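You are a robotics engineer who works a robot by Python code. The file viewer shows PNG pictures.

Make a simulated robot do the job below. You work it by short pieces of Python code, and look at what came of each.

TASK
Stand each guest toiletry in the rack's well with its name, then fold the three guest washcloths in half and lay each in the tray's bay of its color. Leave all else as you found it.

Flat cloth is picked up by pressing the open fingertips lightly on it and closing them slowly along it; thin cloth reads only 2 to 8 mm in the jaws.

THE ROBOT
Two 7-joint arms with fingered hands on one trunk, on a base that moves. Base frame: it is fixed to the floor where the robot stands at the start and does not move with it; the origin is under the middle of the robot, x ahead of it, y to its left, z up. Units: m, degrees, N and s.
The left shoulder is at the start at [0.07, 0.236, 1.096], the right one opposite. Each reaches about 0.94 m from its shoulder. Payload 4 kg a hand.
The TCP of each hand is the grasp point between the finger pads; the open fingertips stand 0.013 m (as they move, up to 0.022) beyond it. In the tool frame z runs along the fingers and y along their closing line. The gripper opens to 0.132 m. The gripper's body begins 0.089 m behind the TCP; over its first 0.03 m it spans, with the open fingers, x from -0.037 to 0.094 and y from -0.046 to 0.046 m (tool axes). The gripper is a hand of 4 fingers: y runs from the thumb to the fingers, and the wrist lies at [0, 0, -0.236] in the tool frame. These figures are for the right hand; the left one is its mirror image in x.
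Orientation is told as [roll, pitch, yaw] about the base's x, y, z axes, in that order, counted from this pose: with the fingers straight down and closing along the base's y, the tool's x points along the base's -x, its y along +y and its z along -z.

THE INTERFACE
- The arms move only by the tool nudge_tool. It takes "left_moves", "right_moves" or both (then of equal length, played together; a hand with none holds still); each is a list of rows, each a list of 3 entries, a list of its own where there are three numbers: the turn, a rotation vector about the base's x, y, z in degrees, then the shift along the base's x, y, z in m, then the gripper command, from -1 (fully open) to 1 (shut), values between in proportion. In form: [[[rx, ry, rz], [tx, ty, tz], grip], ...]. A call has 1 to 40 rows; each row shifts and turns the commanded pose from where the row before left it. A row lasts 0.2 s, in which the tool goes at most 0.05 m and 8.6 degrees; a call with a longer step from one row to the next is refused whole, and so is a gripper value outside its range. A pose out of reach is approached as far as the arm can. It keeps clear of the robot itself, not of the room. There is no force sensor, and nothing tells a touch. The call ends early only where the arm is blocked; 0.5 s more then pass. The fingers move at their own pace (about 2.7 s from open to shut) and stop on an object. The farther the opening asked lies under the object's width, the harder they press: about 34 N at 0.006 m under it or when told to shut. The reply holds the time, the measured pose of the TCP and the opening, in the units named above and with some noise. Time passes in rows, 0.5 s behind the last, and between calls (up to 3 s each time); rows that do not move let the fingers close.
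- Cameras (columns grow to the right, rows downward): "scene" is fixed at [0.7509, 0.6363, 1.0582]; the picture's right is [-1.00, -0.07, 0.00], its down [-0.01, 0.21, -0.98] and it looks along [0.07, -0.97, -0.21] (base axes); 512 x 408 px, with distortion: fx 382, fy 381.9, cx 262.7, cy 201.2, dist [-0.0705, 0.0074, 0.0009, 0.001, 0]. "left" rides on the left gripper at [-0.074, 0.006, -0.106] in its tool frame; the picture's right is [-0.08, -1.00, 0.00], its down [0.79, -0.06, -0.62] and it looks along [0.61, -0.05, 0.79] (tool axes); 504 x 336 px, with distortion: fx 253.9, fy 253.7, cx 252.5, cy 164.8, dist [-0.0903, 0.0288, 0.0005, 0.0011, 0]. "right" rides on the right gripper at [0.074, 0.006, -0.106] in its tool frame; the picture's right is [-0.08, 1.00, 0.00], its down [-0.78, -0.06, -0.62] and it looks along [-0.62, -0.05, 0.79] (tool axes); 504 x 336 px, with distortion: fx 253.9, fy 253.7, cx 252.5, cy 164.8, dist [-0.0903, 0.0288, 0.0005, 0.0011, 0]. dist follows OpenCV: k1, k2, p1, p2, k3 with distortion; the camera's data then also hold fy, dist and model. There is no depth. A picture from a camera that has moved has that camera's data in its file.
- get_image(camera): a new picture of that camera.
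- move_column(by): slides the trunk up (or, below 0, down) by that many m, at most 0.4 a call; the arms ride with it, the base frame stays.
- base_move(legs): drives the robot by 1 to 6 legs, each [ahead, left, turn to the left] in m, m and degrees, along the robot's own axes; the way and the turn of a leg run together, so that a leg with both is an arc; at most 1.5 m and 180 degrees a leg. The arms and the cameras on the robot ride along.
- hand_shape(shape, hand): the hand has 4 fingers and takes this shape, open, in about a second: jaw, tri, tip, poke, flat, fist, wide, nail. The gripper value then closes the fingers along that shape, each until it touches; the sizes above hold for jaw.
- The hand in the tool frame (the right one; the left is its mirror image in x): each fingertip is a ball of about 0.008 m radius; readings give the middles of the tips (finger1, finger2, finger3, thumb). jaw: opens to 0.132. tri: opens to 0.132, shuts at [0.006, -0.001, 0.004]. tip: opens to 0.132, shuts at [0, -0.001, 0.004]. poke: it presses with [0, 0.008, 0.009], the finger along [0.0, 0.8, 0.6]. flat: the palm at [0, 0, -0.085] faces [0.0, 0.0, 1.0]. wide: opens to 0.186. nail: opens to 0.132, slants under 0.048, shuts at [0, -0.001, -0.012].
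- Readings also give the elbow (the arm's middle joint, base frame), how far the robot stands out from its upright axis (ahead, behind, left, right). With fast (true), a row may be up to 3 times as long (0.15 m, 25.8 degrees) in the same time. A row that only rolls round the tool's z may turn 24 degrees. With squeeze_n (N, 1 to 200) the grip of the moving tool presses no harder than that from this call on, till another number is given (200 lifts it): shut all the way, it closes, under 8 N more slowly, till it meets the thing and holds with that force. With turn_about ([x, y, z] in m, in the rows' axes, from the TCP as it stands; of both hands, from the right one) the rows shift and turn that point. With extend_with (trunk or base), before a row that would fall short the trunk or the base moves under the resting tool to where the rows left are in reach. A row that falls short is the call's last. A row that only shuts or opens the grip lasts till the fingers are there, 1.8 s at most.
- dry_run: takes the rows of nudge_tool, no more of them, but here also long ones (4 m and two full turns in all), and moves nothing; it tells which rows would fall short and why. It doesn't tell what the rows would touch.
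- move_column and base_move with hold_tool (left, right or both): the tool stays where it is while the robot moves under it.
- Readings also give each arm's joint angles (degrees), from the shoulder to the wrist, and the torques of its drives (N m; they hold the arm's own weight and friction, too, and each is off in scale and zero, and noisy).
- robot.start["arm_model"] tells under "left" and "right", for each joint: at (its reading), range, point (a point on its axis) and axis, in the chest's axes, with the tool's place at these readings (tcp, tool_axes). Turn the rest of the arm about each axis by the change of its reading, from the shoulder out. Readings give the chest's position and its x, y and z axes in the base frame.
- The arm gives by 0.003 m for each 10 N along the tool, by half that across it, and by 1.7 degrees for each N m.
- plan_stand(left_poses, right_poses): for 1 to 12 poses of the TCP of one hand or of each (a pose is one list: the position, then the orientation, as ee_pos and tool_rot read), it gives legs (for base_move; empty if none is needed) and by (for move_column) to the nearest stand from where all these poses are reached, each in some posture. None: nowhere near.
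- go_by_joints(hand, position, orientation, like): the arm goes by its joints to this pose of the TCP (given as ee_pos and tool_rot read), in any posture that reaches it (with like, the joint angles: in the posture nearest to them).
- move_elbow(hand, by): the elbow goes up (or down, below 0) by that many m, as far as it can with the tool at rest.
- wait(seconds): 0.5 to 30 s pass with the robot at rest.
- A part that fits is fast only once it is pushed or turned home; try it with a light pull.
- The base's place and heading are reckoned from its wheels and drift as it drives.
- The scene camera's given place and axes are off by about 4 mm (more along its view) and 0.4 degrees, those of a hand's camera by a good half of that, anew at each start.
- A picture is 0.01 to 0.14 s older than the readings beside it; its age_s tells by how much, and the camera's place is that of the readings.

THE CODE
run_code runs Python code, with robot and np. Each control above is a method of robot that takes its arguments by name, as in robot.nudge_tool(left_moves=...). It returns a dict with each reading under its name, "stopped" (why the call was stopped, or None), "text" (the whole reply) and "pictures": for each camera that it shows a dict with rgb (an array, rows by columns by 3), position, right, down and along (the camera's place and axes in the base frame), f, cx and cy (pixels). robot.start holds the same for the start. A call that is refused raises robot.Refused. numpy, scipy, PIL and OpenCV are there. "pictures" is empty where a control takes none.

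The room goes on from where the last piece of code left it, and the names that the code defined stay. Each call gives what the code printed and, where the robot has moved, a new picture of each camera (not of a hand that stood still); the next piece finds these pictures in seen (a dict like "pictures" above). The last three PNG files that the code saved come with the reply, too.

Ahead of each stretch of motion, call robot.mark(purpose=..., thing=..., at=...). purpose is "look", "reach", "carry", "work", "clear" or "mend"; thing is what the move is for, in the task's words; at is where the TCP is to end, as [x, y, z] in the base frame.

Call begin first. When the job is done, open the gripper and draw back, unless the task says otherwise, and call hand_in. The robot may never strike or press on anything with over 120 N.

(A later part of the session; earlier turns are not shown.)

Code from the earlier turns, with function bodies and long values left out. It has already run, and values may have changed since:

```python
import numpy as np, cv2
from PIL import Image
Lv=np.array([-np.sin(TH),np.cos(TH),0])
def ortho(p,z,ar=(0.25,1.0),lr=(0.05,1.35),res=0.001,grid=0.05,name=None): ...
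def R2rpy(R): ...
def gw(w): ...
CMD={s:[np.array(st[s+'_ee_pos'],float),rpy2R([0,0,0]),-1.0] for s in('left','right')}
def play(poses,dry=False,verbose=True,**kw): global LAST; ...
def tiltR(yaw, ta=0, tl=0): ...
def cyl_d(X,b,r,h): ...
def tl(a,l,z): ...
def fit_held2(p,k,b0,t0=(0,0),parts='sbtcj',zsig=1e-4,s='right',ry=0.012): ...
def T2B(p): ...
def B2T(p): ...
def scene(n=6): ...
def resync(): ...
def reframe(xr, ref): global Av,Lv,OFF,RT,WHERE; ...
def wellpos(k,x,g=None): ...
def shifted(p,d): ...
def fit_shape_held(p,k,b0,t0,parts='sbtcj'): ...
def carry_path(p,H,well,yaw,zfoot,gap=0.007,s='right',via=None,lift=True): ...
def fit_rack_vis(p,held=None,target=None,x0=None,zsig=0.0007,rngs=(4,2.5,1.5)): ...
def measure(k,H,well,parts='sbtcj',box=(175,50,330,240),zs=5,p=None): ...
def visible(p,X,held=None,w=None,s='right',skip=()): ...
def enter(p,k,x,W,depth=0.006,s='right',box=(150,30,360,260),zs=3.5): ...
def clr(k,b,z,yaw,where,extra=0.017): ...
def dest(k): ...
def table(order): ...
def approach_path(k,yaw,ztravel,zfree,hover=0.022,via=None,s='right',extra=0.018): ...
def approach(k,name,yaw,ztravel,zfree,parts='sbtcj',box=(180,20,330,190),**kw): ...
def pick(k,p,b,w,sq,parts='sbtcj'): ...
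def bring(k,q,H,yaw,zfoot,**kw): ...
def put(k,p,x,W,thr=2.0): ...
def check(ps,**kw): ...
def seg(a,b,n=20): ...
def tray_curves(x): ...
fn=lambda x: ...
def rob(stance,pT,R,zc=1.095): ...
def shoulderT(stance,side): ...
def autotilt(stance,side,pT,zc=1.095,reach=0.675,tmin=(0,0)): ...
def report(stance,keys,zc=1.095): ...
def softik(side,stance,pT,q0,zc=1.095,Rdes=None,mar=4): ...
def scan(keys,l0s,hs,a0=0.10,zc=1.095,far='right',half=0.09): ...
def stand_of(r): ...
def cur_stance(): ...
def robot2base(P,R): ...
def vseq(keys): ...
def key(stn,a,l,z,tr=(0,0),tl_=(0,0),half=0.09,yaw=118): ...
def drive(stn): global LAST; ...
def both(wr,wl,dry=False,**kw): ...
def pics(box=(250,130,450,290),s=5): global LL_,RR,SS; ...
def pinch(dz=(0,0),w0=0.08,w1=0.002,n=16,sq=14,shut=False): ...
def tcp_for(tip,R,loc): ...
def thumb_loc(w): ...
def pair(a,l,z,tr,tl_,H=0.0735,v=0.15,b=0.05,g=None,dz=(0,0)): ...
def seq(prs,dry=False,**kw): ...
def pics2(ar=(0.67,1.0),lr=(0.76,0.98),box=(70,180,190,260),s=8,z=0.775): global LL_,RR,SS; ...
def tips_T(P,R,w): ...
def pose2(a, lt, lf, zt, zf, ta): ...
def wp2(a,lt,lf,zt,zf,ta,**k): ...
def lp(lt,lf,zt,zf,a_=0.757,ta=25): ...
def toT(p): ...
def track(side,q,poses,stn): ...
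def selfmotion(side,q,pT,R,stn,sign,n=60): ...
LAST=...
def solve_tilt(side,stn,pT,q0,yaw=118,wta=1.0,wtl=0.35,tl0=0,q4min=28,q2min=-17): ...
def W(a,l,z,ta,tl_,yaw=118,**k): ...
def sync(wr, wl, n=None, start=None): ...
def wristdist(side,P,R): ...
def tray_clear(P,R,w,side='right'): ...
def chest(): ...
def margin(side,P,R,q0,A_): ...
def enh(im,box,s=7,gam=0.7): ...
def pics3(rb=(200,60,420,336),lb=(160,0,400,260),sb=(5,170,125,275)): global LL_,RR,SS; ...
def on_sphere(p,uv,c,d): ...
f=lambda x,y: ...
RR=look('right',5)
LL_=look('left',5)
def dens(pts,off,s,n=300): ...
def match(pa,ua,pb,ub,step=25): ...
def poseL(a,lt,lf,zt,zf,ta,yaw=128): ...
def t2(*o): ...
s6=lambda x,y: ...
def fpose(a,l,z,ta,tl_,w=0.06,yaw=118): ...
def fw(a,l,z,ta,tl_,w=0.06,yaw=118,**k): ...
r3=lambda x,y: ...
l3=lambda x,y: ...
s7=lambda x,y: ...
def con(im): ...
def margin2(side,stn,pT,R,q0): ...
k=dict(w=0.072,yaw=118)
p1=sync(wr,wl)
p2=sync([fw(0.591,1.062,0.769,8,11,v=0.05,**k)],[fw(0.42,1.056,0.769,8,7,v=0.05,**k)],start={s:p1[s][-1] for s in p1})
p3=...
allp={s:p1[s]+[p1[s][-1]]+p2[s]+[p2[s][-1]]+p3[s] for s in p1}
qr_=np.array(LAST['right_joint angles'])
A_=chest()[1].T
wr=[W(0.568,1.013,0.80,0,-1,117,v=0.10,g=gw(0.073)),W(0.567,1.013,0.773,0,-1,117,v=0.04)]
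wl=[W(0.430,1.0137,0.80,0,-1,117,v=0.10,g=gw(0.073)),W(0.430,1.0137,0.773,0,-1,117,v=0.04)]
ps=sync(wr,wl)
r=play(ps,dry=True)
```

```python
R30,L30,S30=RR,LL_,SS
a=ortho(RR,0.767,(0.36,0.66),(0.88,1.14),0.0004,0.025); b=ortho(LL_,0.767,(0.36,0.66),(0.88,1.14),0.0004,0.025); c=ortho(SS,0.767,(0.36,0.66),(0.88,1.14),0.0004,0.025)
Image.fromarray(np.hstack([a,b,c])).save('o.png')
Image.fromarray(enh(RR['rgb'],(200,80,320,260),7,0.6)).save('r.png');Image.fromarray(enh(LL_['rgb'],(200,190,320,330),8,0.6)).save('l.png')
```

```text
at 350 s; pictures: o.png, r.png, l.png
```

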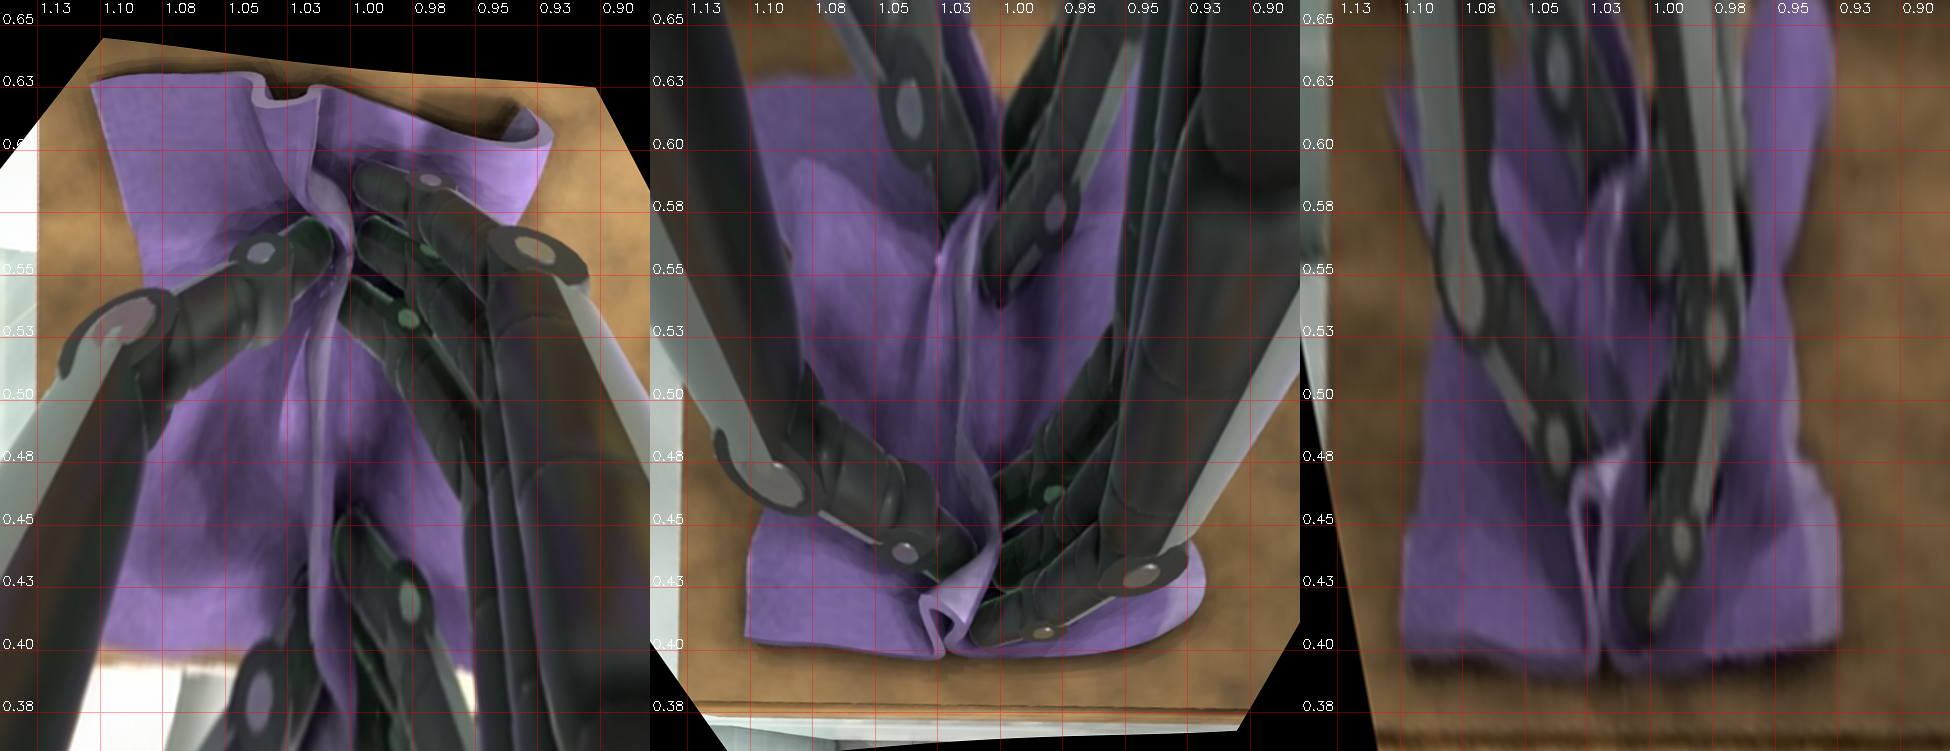

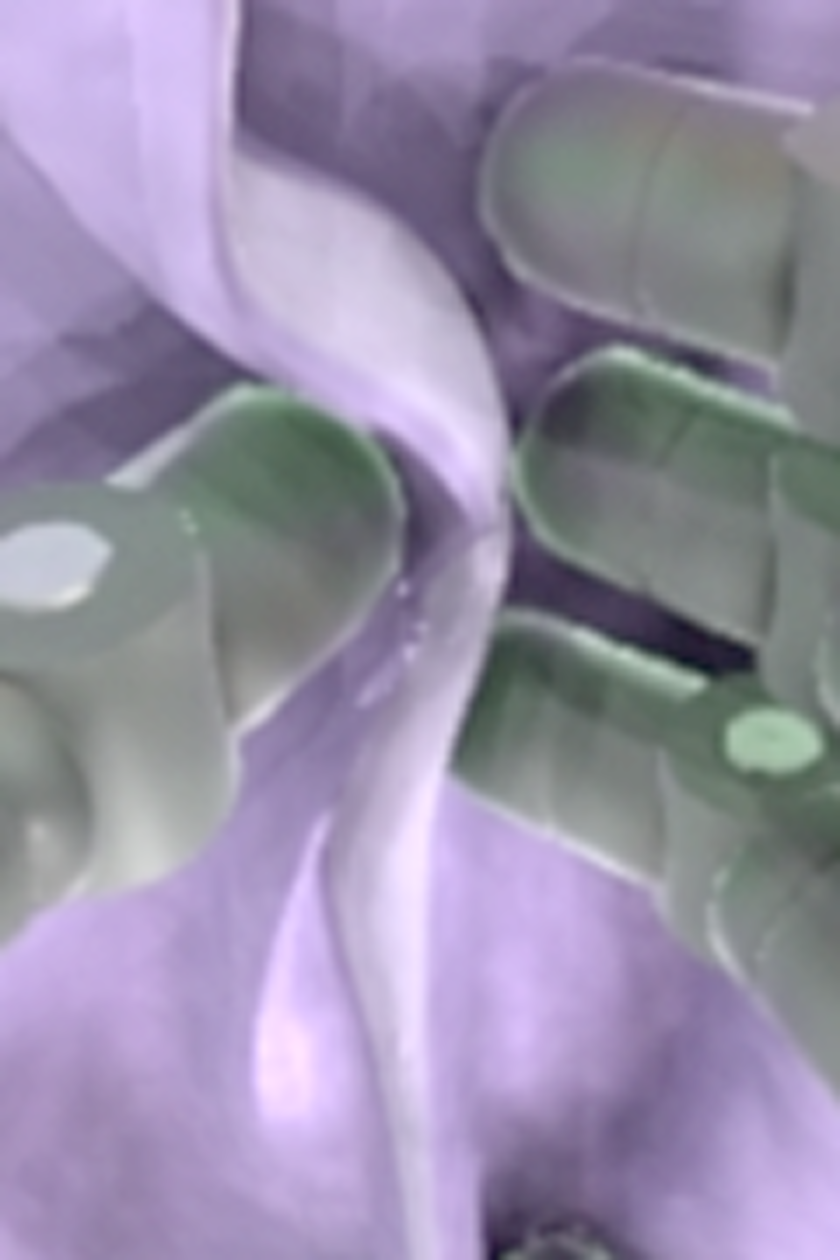

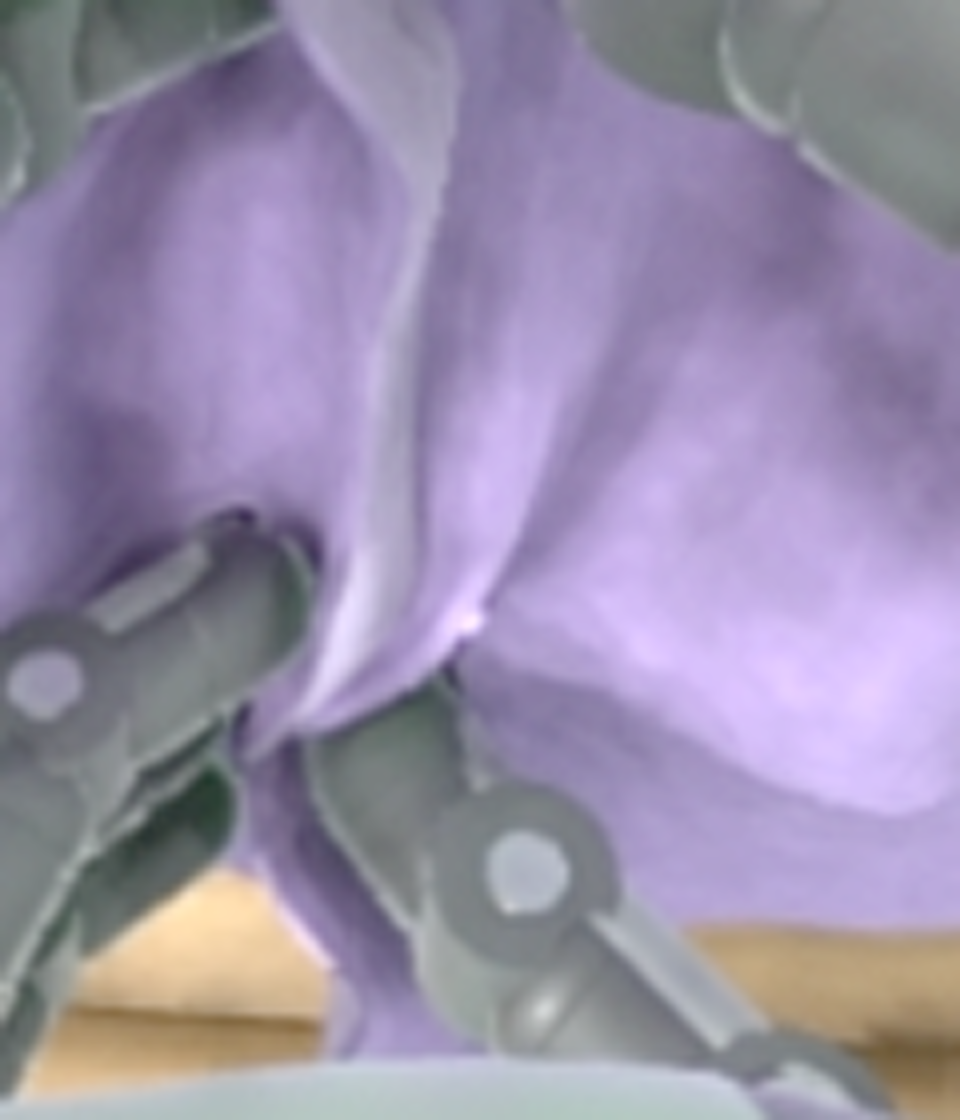

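```python
qr_=np.array(LAST['right_joint angles']); ql=np.array(LAST['left_joint angles'])
robot.mark(purpose='work',thing='purple washcloth',at=[float(x) for x in tl(0.59,1.02,0.90)])
wr=[W(0.567,1.013,0.80,0,-1,117,v=0.06),W(0.572,1.014,0.855,1,2,117,v=0.10),W(0.59,1.02,0.90,3,7,117,v=0.10)]
wl=[W(0.430,1.0137,0.80,0,-1,117,v=0.06),W(0.435,1.0147,0.855,1,2,117,v=0.10),W(0.453,1.0207,0.90,3,6,117,v=0.10)]
ps=sync(wr,wl)
print([margin('right',p[0],p[1],qr_,A_) for p in ps['right'][::3]])
r=play(ps,dry=True)
if 'fall short' not in r['text']:
    play(ps)
    pics3(rb=(100,0,420,336),lb=(100,20,420,336),sb=(10,190,150,330))
    Image.fromarray(enh(RR['rgb'],(80,0,440,336),3)).save('r.png');Image.fromarray(enh(LL_['rgb'],(80,0,440,336),3)).save('l.png')
```

```text
[(array([ 105.,   -7., -127.,   54.,  -66.,   34.,  -71.]), 0.0), (array([ 107.,   -5., -122.,   55.,  -71.,   32.,  -74.]), 0.0), (array([ 110.,   -0., -114.,   58.,  -76.,   27.,  -76.]), 0.0)]
9 rows: every row is in reach
left fingertips at the last pose, as now bent (base frame): [[1.098, 0.095, 0.896], [1.101, 0.071, 0.894], [1.117, 0.053, 0.898], [1.12, 0.081, 0.902]]
right fingertips at the last pose, as now bent (base frame): [[1.173, -0.072, 0.894], [1.162, -0.052, 0.892], [1.158, -0.028, 0.893], [1.184, -0.04, 0.9]]
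t 352.4 stopped None
right pos [ 1.1784 -0.0429  0.8995] T [0.5881 1.0212 0.8995] rot [-7.1, 2.5, 116.9] w 0.0114 err [ 0.0002  0.0022 -0.0005] 
  q [114.8, 0.8, -116.4, 62.1, -71.7, 29.3, -72.3] tau [22.8, 4.39, 4.55, -4.78, 0.32, -0.39, 0.09] elbow [0.8611, -0.1541, 1.2279] 
  tips [[0.0231, 0.0139, 0.0028], [-0.0011, 0.0177, 0.005], [-0.0235, 0.0103, 0.0038], [0.0003, -0.0066, 0.0017]]
left pos [1.1149 0.0773 0.9009] T [0.4522 1.0216 0.9009] rot [-6.0, 2.6, 117.1] w 0.0051 err [0.0004 0.0011 0.0009] 
  q [123.4, 17.1, -116.4, 96.6, -71.9, 23.1, 31.9] tau [18.59, 1.31, 4.66, -4.6, -0.34, -0.27, 0.33] elbow [0.9966, 0.3489, 1.2677] 
  tips [[-0.0228, 0.0066, 0.0032], [-0.0002, 0.0144, 0.006], [0.0233, 0.0083, 0.0045], [-0.0005, -0.0062, 0.0012]]
right [0.5892 1.0208 0.8989]
left [0.4521 1.0229 0.8993]
at 354 s; pictures: scene, right, left, s.png, r.png, l.png
```

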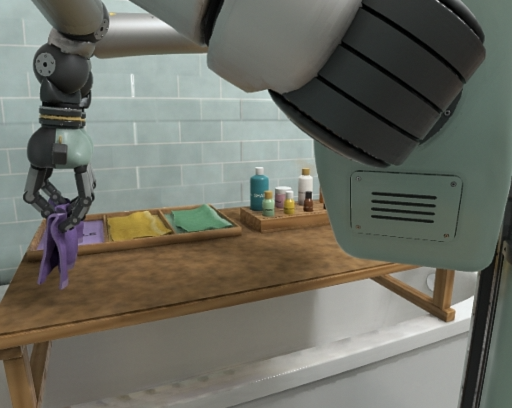

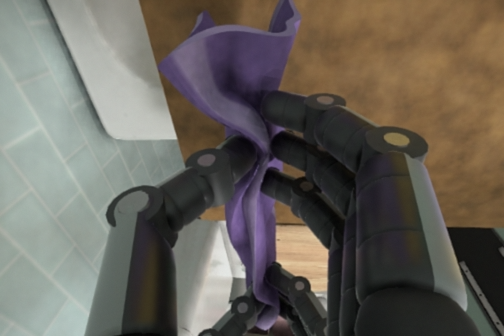

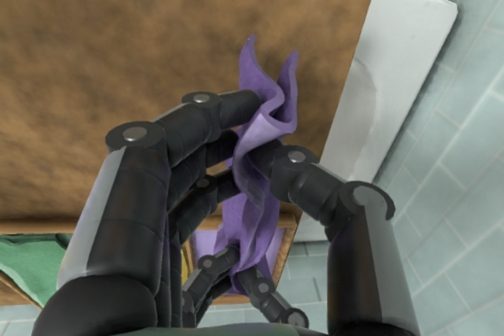

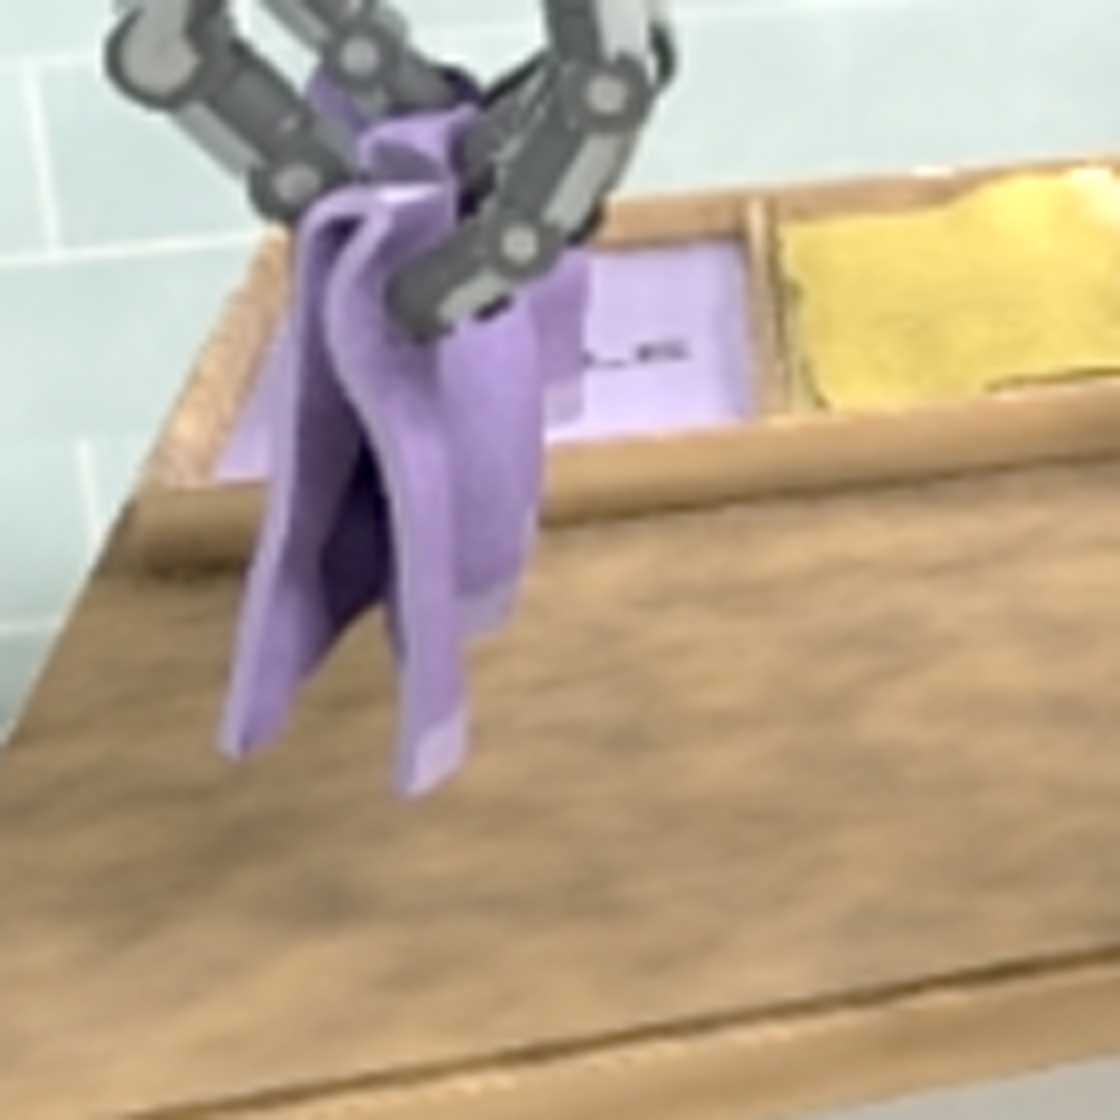

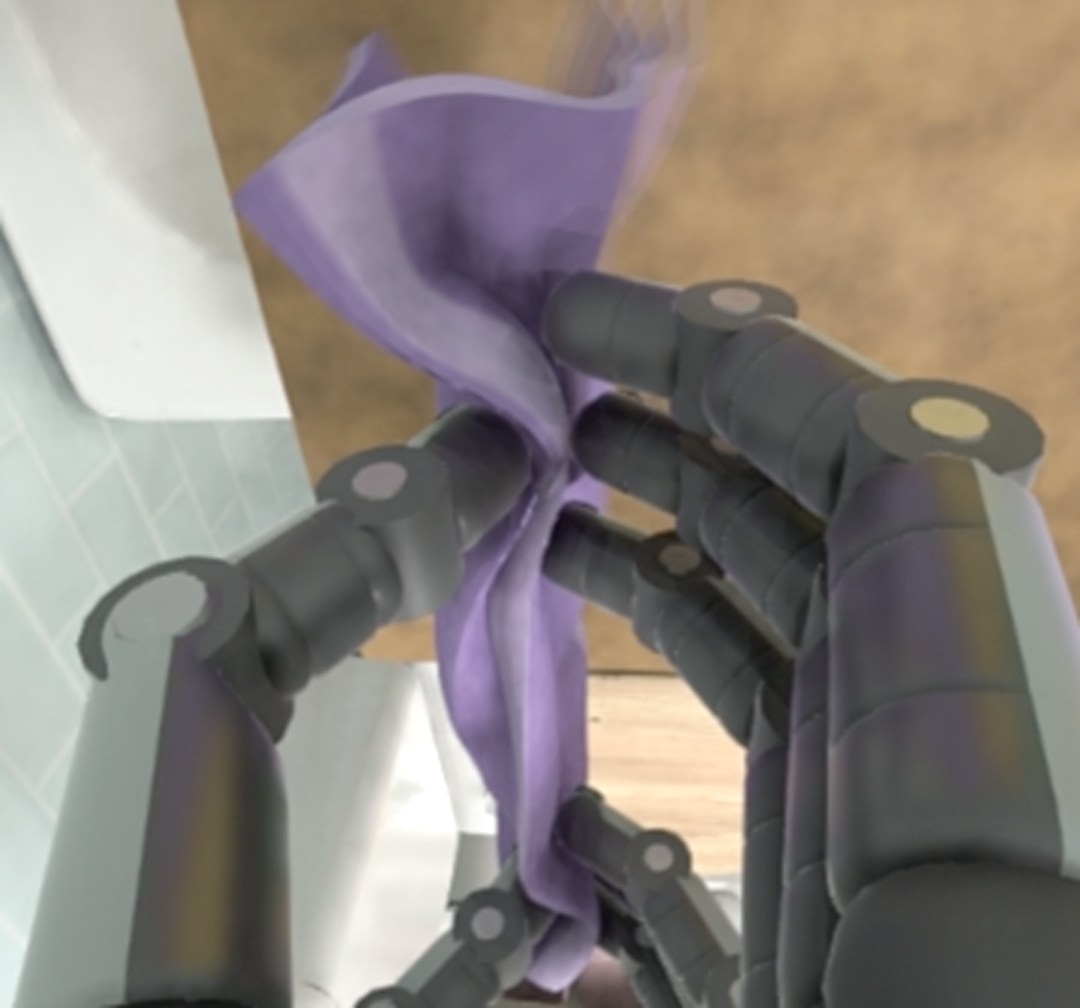

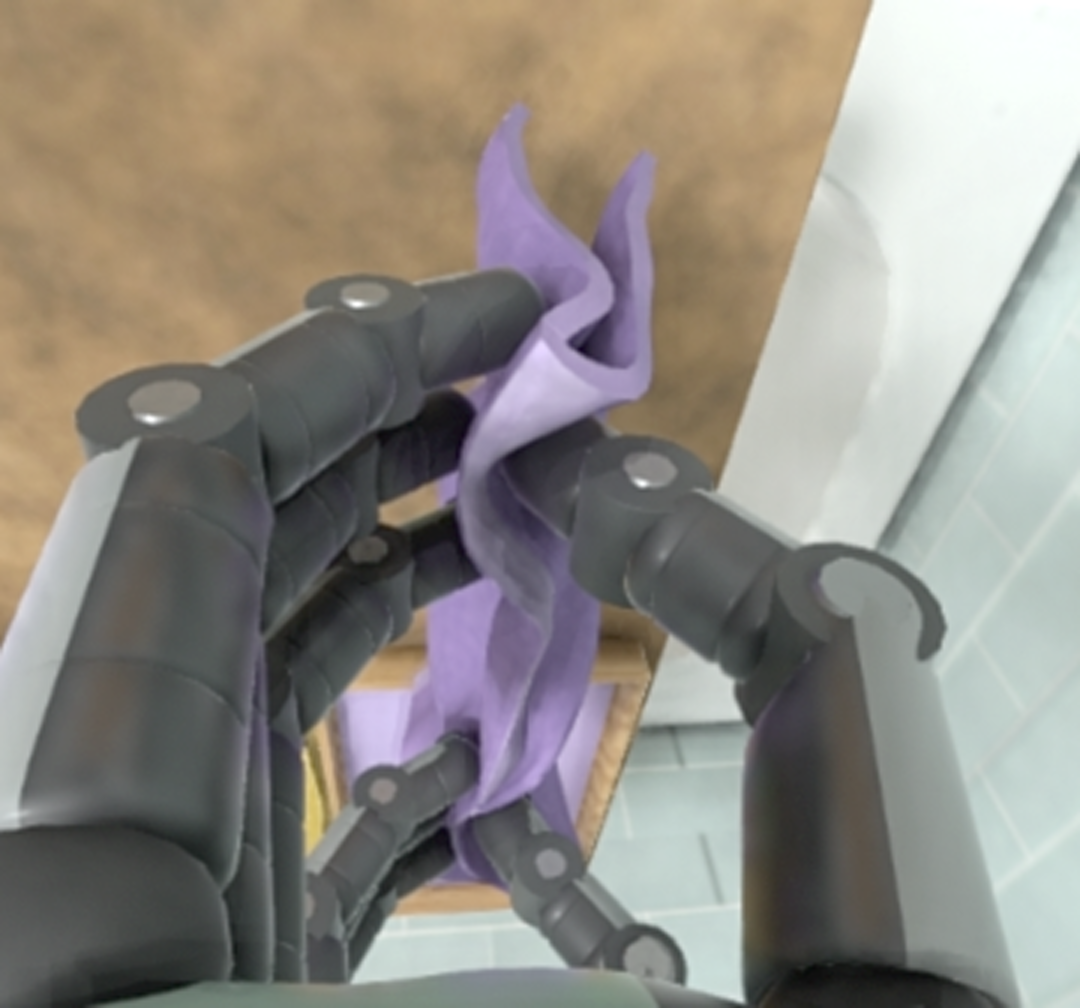

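```python
R31,L31,S31=RR,LL_,SS
s8=lambda x,y:np.array([x,y])/8+[10,190]-0.44
l3=lambda x,y:np.array([x,y])/3+[80,0]-0.33
print('near R',t2((LL_,l3(521,104)),(SS,s8(405,797))),'near L',t2((LL_,l3(648,153)),(SS,s8(232,757))))
from scipy.optimize import brentq
def ayaw(ta,t_): return brentq(lambda y:tiltR(y,ta,t_)[:,0]@Lv,90,140)-1
stn=cur_stance()
for pr,pl in (((0.88,1.075,0.905),(0.743,1.082,0.905)),((0.88,1.068,0.872),(0.743,1.074,0.868)),((0.88,1.03,0.832),(0.743,1.033,0.828)),((0.88,1.003,0.806),(0.743,1.003,0.80))):
    print('   R',solve_tilt('right',stn,pr,qr_,yaw=112),'\n   L',solve_tilt('left',stn,pl,ql,yaw=112))
def WA(a,l,z,ta,t_,**k): return W(a,l,z,ta,t_,ayaw(ta,t_),**k)
wr=[WA(0.72,1.048,0.918,7,24,v=0.14),WA(0.86,1.073,0.912,13,45,v=0.12),WA(0.88,1.070,0.875,13,45,v=0.08),WA(0.88,1.032,0.833,11,39,v=0.08),WA(0.88,1.003,0.806,8,32,v=0.06)]
wl=[WA(0.583,1.05,0.918,14,17,v=0.14),WA(0.723,1.078,0.912,28,29,v=0.12),WA(0.743,1.075,0.872,29,28,v=0.08),WA(0.743,1.035,0.829,28,20,v=0.08),WA(0.743,1.003,0.80,27,13,v=0.06)]
ps=sync(wr,wl)
q1,q2=qr_,ql
for a,b in zip(ps['right'],ps['left']):
    q1,e1=margin('right',a[0],a[1],q1,A_); q2,e2=margin('left',b[0],b[1],q2,A_)
    print(B2T(a[0]).round(3),B2T(b[0]).round(3),round(np.linalg.norm(a[0]-b[0]),4),q1,e1,q2,e2,tray_clear(a[0],a[1],0.006),tray_clear(b[0],b[1],0.006,'left'))
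r=play(ps,dry=True)
```

```text
near R (array([0.42 , 1.031, 0.798]), [array([-0.4,  0. ]), array([-0.7,  0. ])]) near L (array([0.427, 1.062, 0.809]), [array([-0.5, -0.1]), array([-1. , -0.2])])
   R (array([12., 45.]), 0.0, array([  98.,   13., -124.,   28.,  -26.,   35.,  -83.])) 
   L (array([31., 28.]), 0.0, array([ 102.,  -17., -113.,   30.,  -60.,   -1.,    2.]))
   R (array([11., 44.]), 0.0, array([  95.,   14., -123.,   28.,  -26.,   33.,  -85.])) 
   L (array([30., 25.]), 0.0, array([  99.,  -16., -114.,   32.,  -57.,    0.,    4.]))
   R (array([ 9., 36.]), 0.0, array([  94.,   14., -121.,   28.,  -36.,   33.,  -92.])) 
   L (array([28., 16.]), 0.0, array([  96.,  -17., -114.,   31.,  -56.,    6.,    5.]))
   R (array([ 8., 31.]), 0.0, array([  93.,   14., -122.,   28.,  -40.,   33.,  -94.])) 
   L (array([27., 12.]), 0.0, array([  94.,  -17., -114.,   33.,  -54.,    7.,    8.]))
[0.6   1.022 0.901] [0.463 1.023 0.901] 0.137 [ 112.    3. -112.   60.  -74.   25.  -76.] 0.0 [ 123.   15. -117.   95.  -71.   22.   32.] 0.0 (0.1171, 0.1147) (0.1172, 0.1171)
[0.624 1.027 0.905] [0.487 1.028 0.905] 0.137 [ 115.    4. -119.   63.  -66.   28.  -74.] 0.0 [ 127.   11. -124.   92.  -63.   24.   35.] 0.0 (0.1196, 0.1095) (0.1193, 0.1216)
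[0.65  1.033 0.908] [0.513 1.034 0.908] 0.137 [ 117.    6. -124.   64.  -58.   30.  -72.] 0.0 [ 128.    7. -127.   89.  -59.   25.   37.] 0.0 (0.1224, 0.1091) (0.1217, 0.1262)
[0.677 1.039 0.912] [0.54  1.04  0.912] 0.137 [ 117.    8. -126.   63.  -54.   29.  -73.] 0.0 [ 127.    4. -127.   85.  -58.   23.   36.] 0.0 (0.1252, 0.1103) (0.1242, 0.1276)
[0.704 1.044 0.915] [0.567 1.046 0.915] 0.137 [ 115.   10. -125.   61.  -51.   27.  -76.] 0.0 [ 126.    1. -127.   80.  -59.   21.   36.] 0.0 (0.1279, 0.1109) (0.1265, 0.1279)
[0.729 1.049 0.917] [0.592 1.052 0.917] 0.137 [ 114.   12. -125.   59.  -49.   26.  -78.] 0.0 [ 124.   -1. -127.   75.  -59.   19.   35.] 0.0 (0.1286, 0.1126) (0.1269, 0.1255)
[0.752 1.054 0.917] [0.615 1.056 0.917] 0.137 [ 112.   14. -124.   58.  -45.   24.  -81.] 0.0 [ 122.   -3. -127.   71.  -58.   17.   35.] 0.0 (0.1274, 0.1167) (0.1255, 0.122)
[0.775 1.058 0.916] [0.638 1.061 0.916] 0.137 [ 110.   16. -123.   56.  -42.   23.  -83.] 0.0 [ 120.   -6. -127.   66.  -58.   15.   34.] 0.0 (0.1256, 0.1207) (0.1235, 0.1182)
[0.798 1.062 0.915] [0.661 1.066 0.915] 0.137 [ 108.   17. -123.   53.  -39.   23.  -86.] 0.0 [ 117.   -8. -127.   61.  -58.   13.   33.] 0.0 (0.1239, 0.1172) (0.1216, 0.1095)
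[0.822 1.066 0.914] [0.685 1.07  0.914] 0.1371 [ 106.   18. -122.   50.  -35.   23.  -89.] 0.0 [ 115.  -11. -126.   55.  -58.   11.   31.] 0.0 (0.1223, 0.1138) (0.1196, 0.1031)
[0.845 1.07  0.911] [0.708 1.075 0.911] 0.1371 [ 103.   19. -121.   46.  -30.   24.  -91.] 0.0 [ 111.  -13. -126.   48.  -57.    9.   30.] 0.0 (0.1193, 0.1094) (0.1163, 0.0993)
[0.86  1.072 0.905] [0.723 1.077 0.904] 0.1371 [ 101.   18. -121.   42.  -28.   25.  -93.] 0.0 [ 108.  -16. -125.   42.  -57.    7.   27.] 0.0 (0.1125, 0.1023) (0.1088, 0.093)
[0.87  1.072 0.894] [0.733 1.077 0.892] 0.1371 [  99.   17. -120.   37.  -28.   27.  -95.] 0.0 [ 105.  -18. -126.   36.  -57.    8.   25.] 0.0 (0.1014, 0.092) (0.0968, 0.0834)
[0.876 1.068 0.881] [0.739 1.073 0.878] 0.1371 [  97.   16. -120.   35.  -27.   28.  -96.] 0.0 [ 103.  -19. -126.   33.  -56.    8.   24.] 0.0 (0.0881, 0.0812) (0.0825, 0.0719)
[0.879 1.062 0.868] [0.742 1.066 0.864] 0.1371 [  96.   16. -120.   34.  -27.   29.  -96.] 0.0 [ 101.  -20. -126.   32.  -55.    8.   23.] 0.0 (0.0753, 0.074) (0.069, 0.0612)
[0.88  1.052 0.856] [0.743 1.056 0.852] 0.1371 [  96.   17. -121.   34.  -29.   29.  -97.] 0.0 [ 101.  -19. -125.   33.  -54.    9.   24.] 0.0 (0.0636, 0.0714) (0.057, 0.0515)
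[0.88  1.042 0.844] [0.743 1.046 0.841] 0.1371 [  95.   17. -121.   35.  -30.   29.  -97.] 0.0 [ 100.  -19. -125.   34.  -53.   10.   24.] 0.0 (0.0528, 0.0686) (0.0458, 0.0427)
[0.88  1.032 0.834] [0.743 1.035 0.83 ] 0.1371 [  95.   18. -121.   35.  -31.   29.  -98.] 0.0 [ 100.  -19. -125.   35.  -52.   10.   25.] 0.0 (0.0428, 0.0561) (0.0354, 0.0355)
[0.88  1.024 0.826] [0.743 1.027 0.822] 0.1371 [  95.   17. -121.   34.  -33.   29.  -98.] 0.0 [  99.  -19. -125.   36.  -51.   11.   25.] 0.0 (0.0353, 0.0465) (0.0274, 0.0308)
[0.88  1.017 0.819] [0.743 1.018 0.814] 0.1371 [  95.   17. -122.   33.  -35.   31.  -99.] 0.0 [  99.  -19. -125.   36.  -50.   12.   25.] 0.0 (0.0283, 0.0371) (0.0197, 0.027)
[0.88  1.009 0.811] [0.743 1.009 0.806] 0.1371 [  94.   16. -122.   31.  -37.   32. -100.] 0.0 [  98.  -19. -125.   36.  -50.   13.   25.] 0.0 (0.0214, 0.0278) (0.012, 0.0227)
[0.88  1.003 0.806] [0.743 1.003 0.8  ] 0.1371 [  93.   15. -122.   29.  -39.   33. -101.] 0.0 [  98.  -19. -125.   36.  -49.   14.   25.] 0.0 (0.0165, 0.0209) (0.0067, 0.0193)
22 rows: every row is in reach
left fingertips at the last pose, as now bent (base frame): [[1.223, -0.172, 0.787], [1.226, -0.196, 0.793], [1.241, -0.21, 0.806], [1.242, -0.183, 0.801]]
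right fingertips at the last pose, as now bent (base frame): [[1.302, -0.333, 0.798], [1.289, -0.314, 0.792], [1.284, -0.291, 0.794], [1.305, -0.304, 0.808]]
at 354 s; pictures: scene
```

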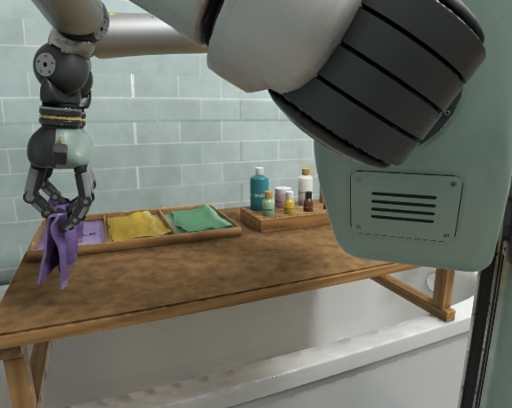

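```python
wr=[WA(0.72,1.044,0.918,7,23,v=0.13),WA(0.858,1.066,0.912,13,44,v=0.11),WA(0.878,1.066,0.874,13,44,v=0.07),WA(0.878,1.031,0.833,11,39,v=0.07),WA(0.878,1.003,0.805,9,33,v=0.06)]
wl=[WA(0.583,1.047,0.918,14,17,v=0.13),WA(0.721,1.072,0.912,28,28,v=0.11),WA(0.741,1.072,0.872,29,27,v=0.07),WA(0.741,1.035,0.830,28,20,v=0.07),WA(0.741,1.003,0.801,27,13,v=0.06)]
ps=sync(wr,wl)
robot.mark(purpose='carry',thing='purple washcloth',at=[float(x) for x in ps['right'][-1][0]])
r=play(ps,dry=True)
if 'fall short' not in r['text']:
    play(ps)
    pics3(rb=(60,0,440,336),lb=(80,0,480,336),sb=(0,190,140,280))
    Image.fromarray(enh(RR['rgb'],(60,0,440,336),3)).save('r.png');Image.fromarray(enh(LL_['rgb'],(80,0,480,336),3)).save('l.png')
```

```text
24 rows: every row is in reach
left fingertips at the last pose, as now bent (base frame): [[1.222, -0.17, 0.788], [1.225, -0.194, 0.794], [1.239, -0.208, 0.807], [1.241, -0.181, 0.802]]
right fingertips at the last pose, as now bent (base frame): [[1.301, -0.332, 0.798], [1.289, -0.313, 0.791], [1.283, -0.289, 0.792], [1.303, -0.303, 0.807]]
t 359.3 stopped None
right pos [ 1.2968 -0.3086  0.8044] T [0.8783 1.0011 0.8044] rot [-33.4, 8.2, 117.2] w 0.0048 err [-0.0016 -0.0012 -0.0006] 
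  q [95.9, 19.7, -122.3, 39.2, -35.3, 27.9, -97.6] tau [26.86, 1.52, 3.55, -5.29, 1.21, -0.6, 0.07] elbow [0.8382, -0.2698, 1.1104] 
  tips [[0.0235, 0.0105, 0.0036], [-0.0001, 0.0173, 0.0052], [-0.0233, 0.0068, 0.0045], [0.0003, -0.0056, 0.0015]]
left pos [ 1.2346 -0.1861  0.8013] T [0.741  1.0036 0.8013] rot [-12.1, 26.4, 116.9] w 0.0043 err [0.0005 0.0003 0.0003] 
  q [98.7, -16.4, -122.9, 39.9, -49.9, 11.6, 25.3] tau [23.62, 2.9, 2.22, -6.0, 0.18, -0.38, 0.31] elbow [0.9644, 0.1507, 1.1261] 
  tips [[-0.0233, 0.0055, 0.0037], [0.0, 0.014, 0.0062], [0.0233, 0.0088, 0.0051], [-0.0005, -0.0062, 0.0012]]
right [0.8784 1.0013 0.8057]
left [0.7434 1.0044 0.801 ]
at 359 s; pictures: scene, right, left, s.png, r.png, l.png
```

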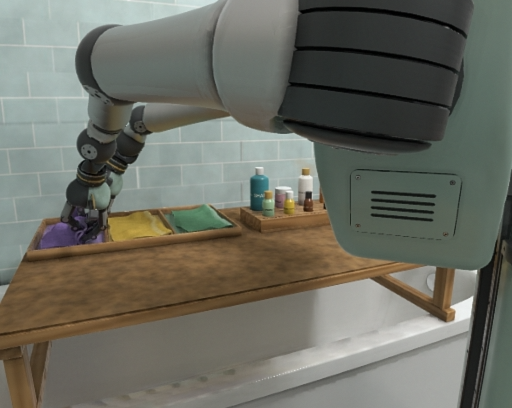

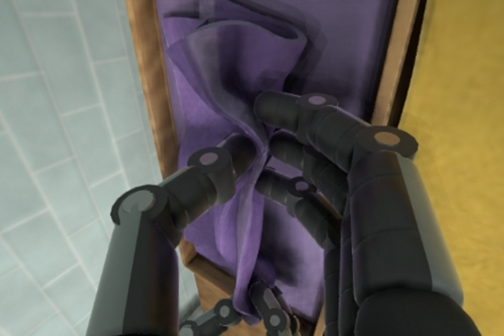

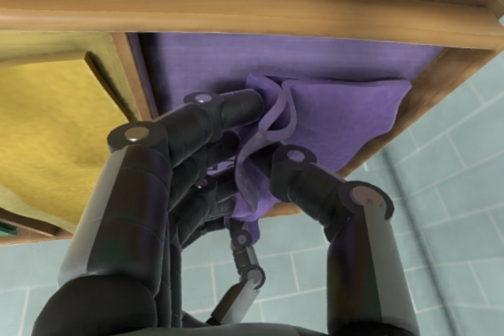

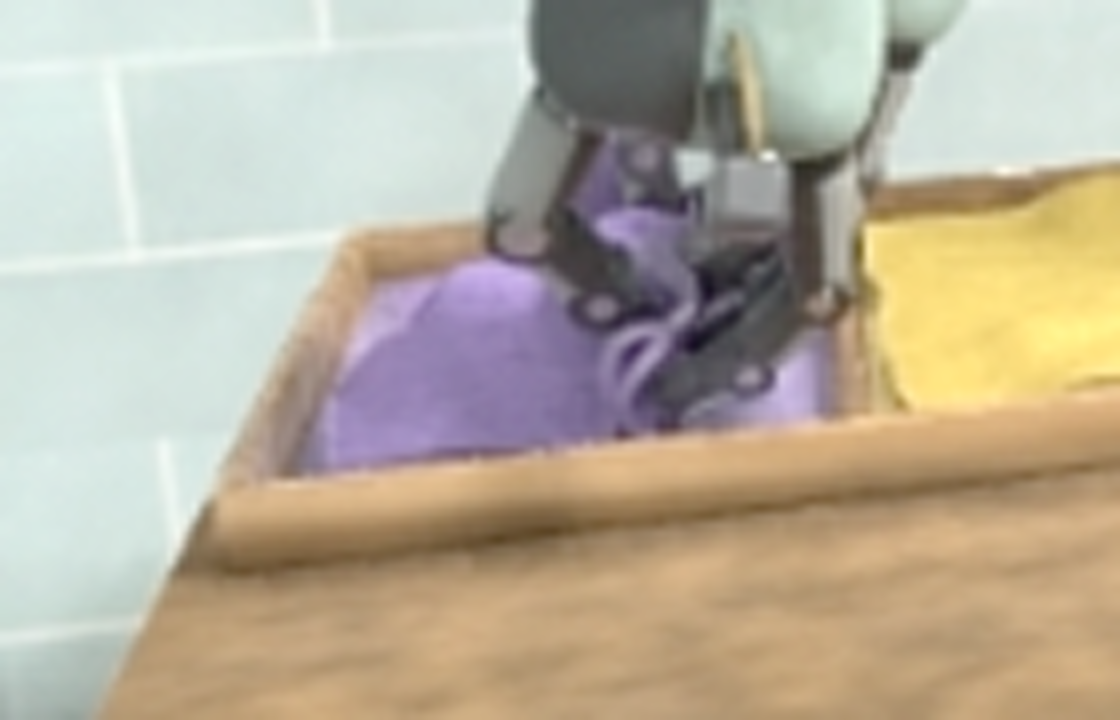

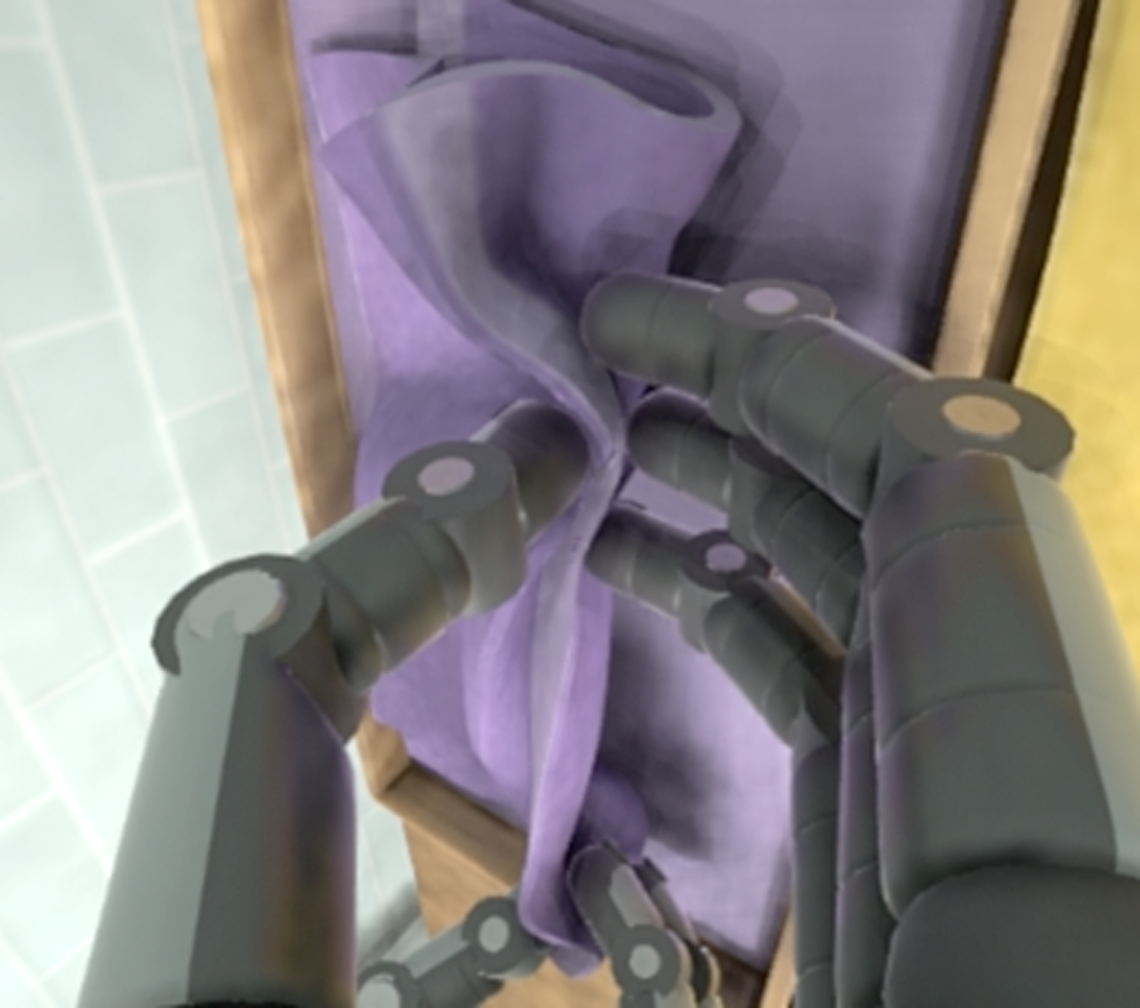

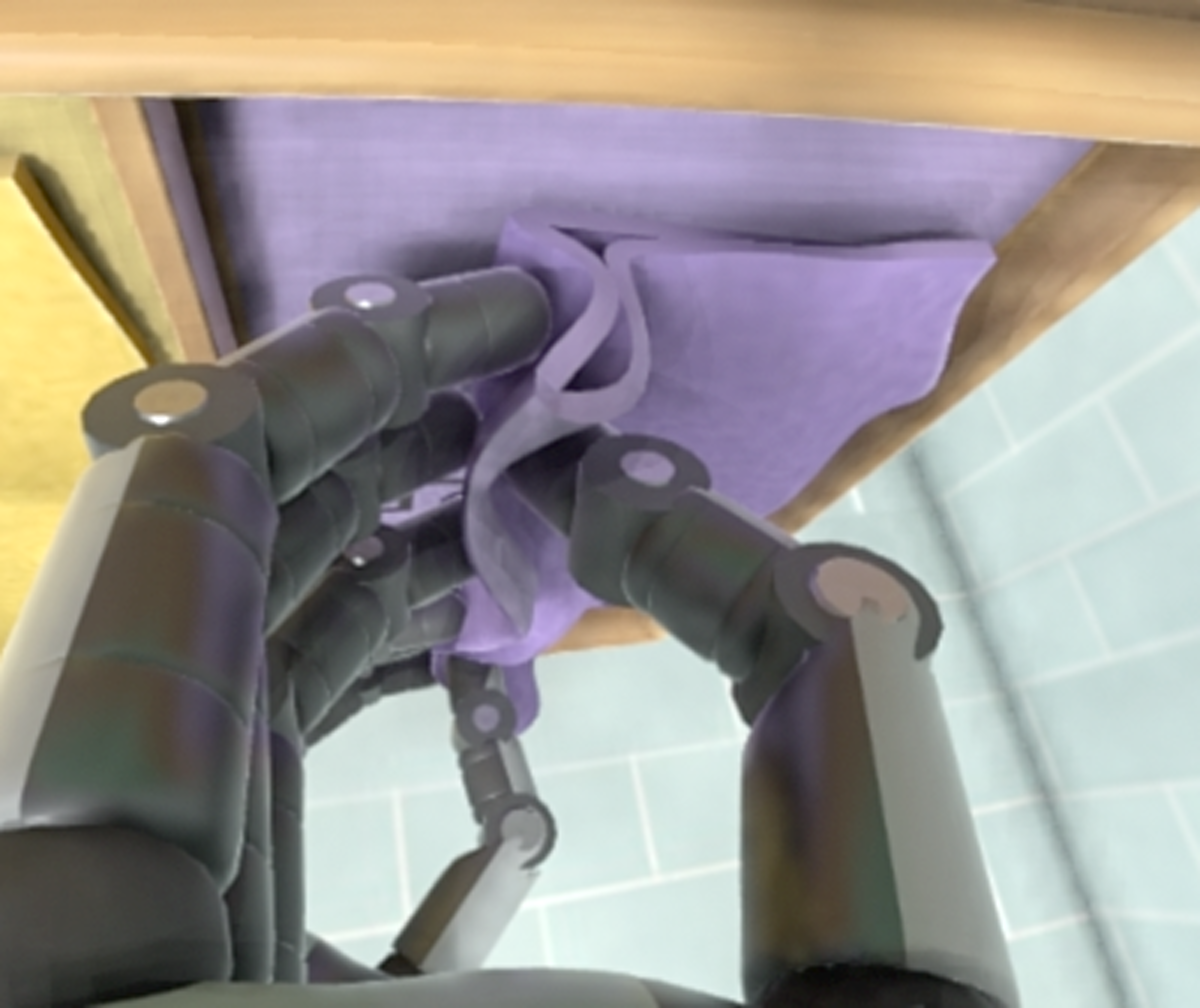

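```python
R32,L32,S32=RR,LL_,SS
a=ortho(RR,0.772,(0.67,1.0),(0.92,1.14),0.0004,0.025); b=ortho(LL_,0.772,(0.67,1.0),(0.92,1.14),0.0004,0.025)
Image.fromarray(enh(np.hstack([a,b]),(0,0,a.shape[1]*2,a.shape[0]),1)).save('o.png')
Image.fromarray(enh(RR['rgb'],(140,0,340,110),6,0.6)).save('r.png');Image.fromarray(enh(LL_['rgb'],(220,50,430,160),6,0.6)).save('l.png')
```

```text
at 359 s; pictures: o.png, r.png, l.png
```

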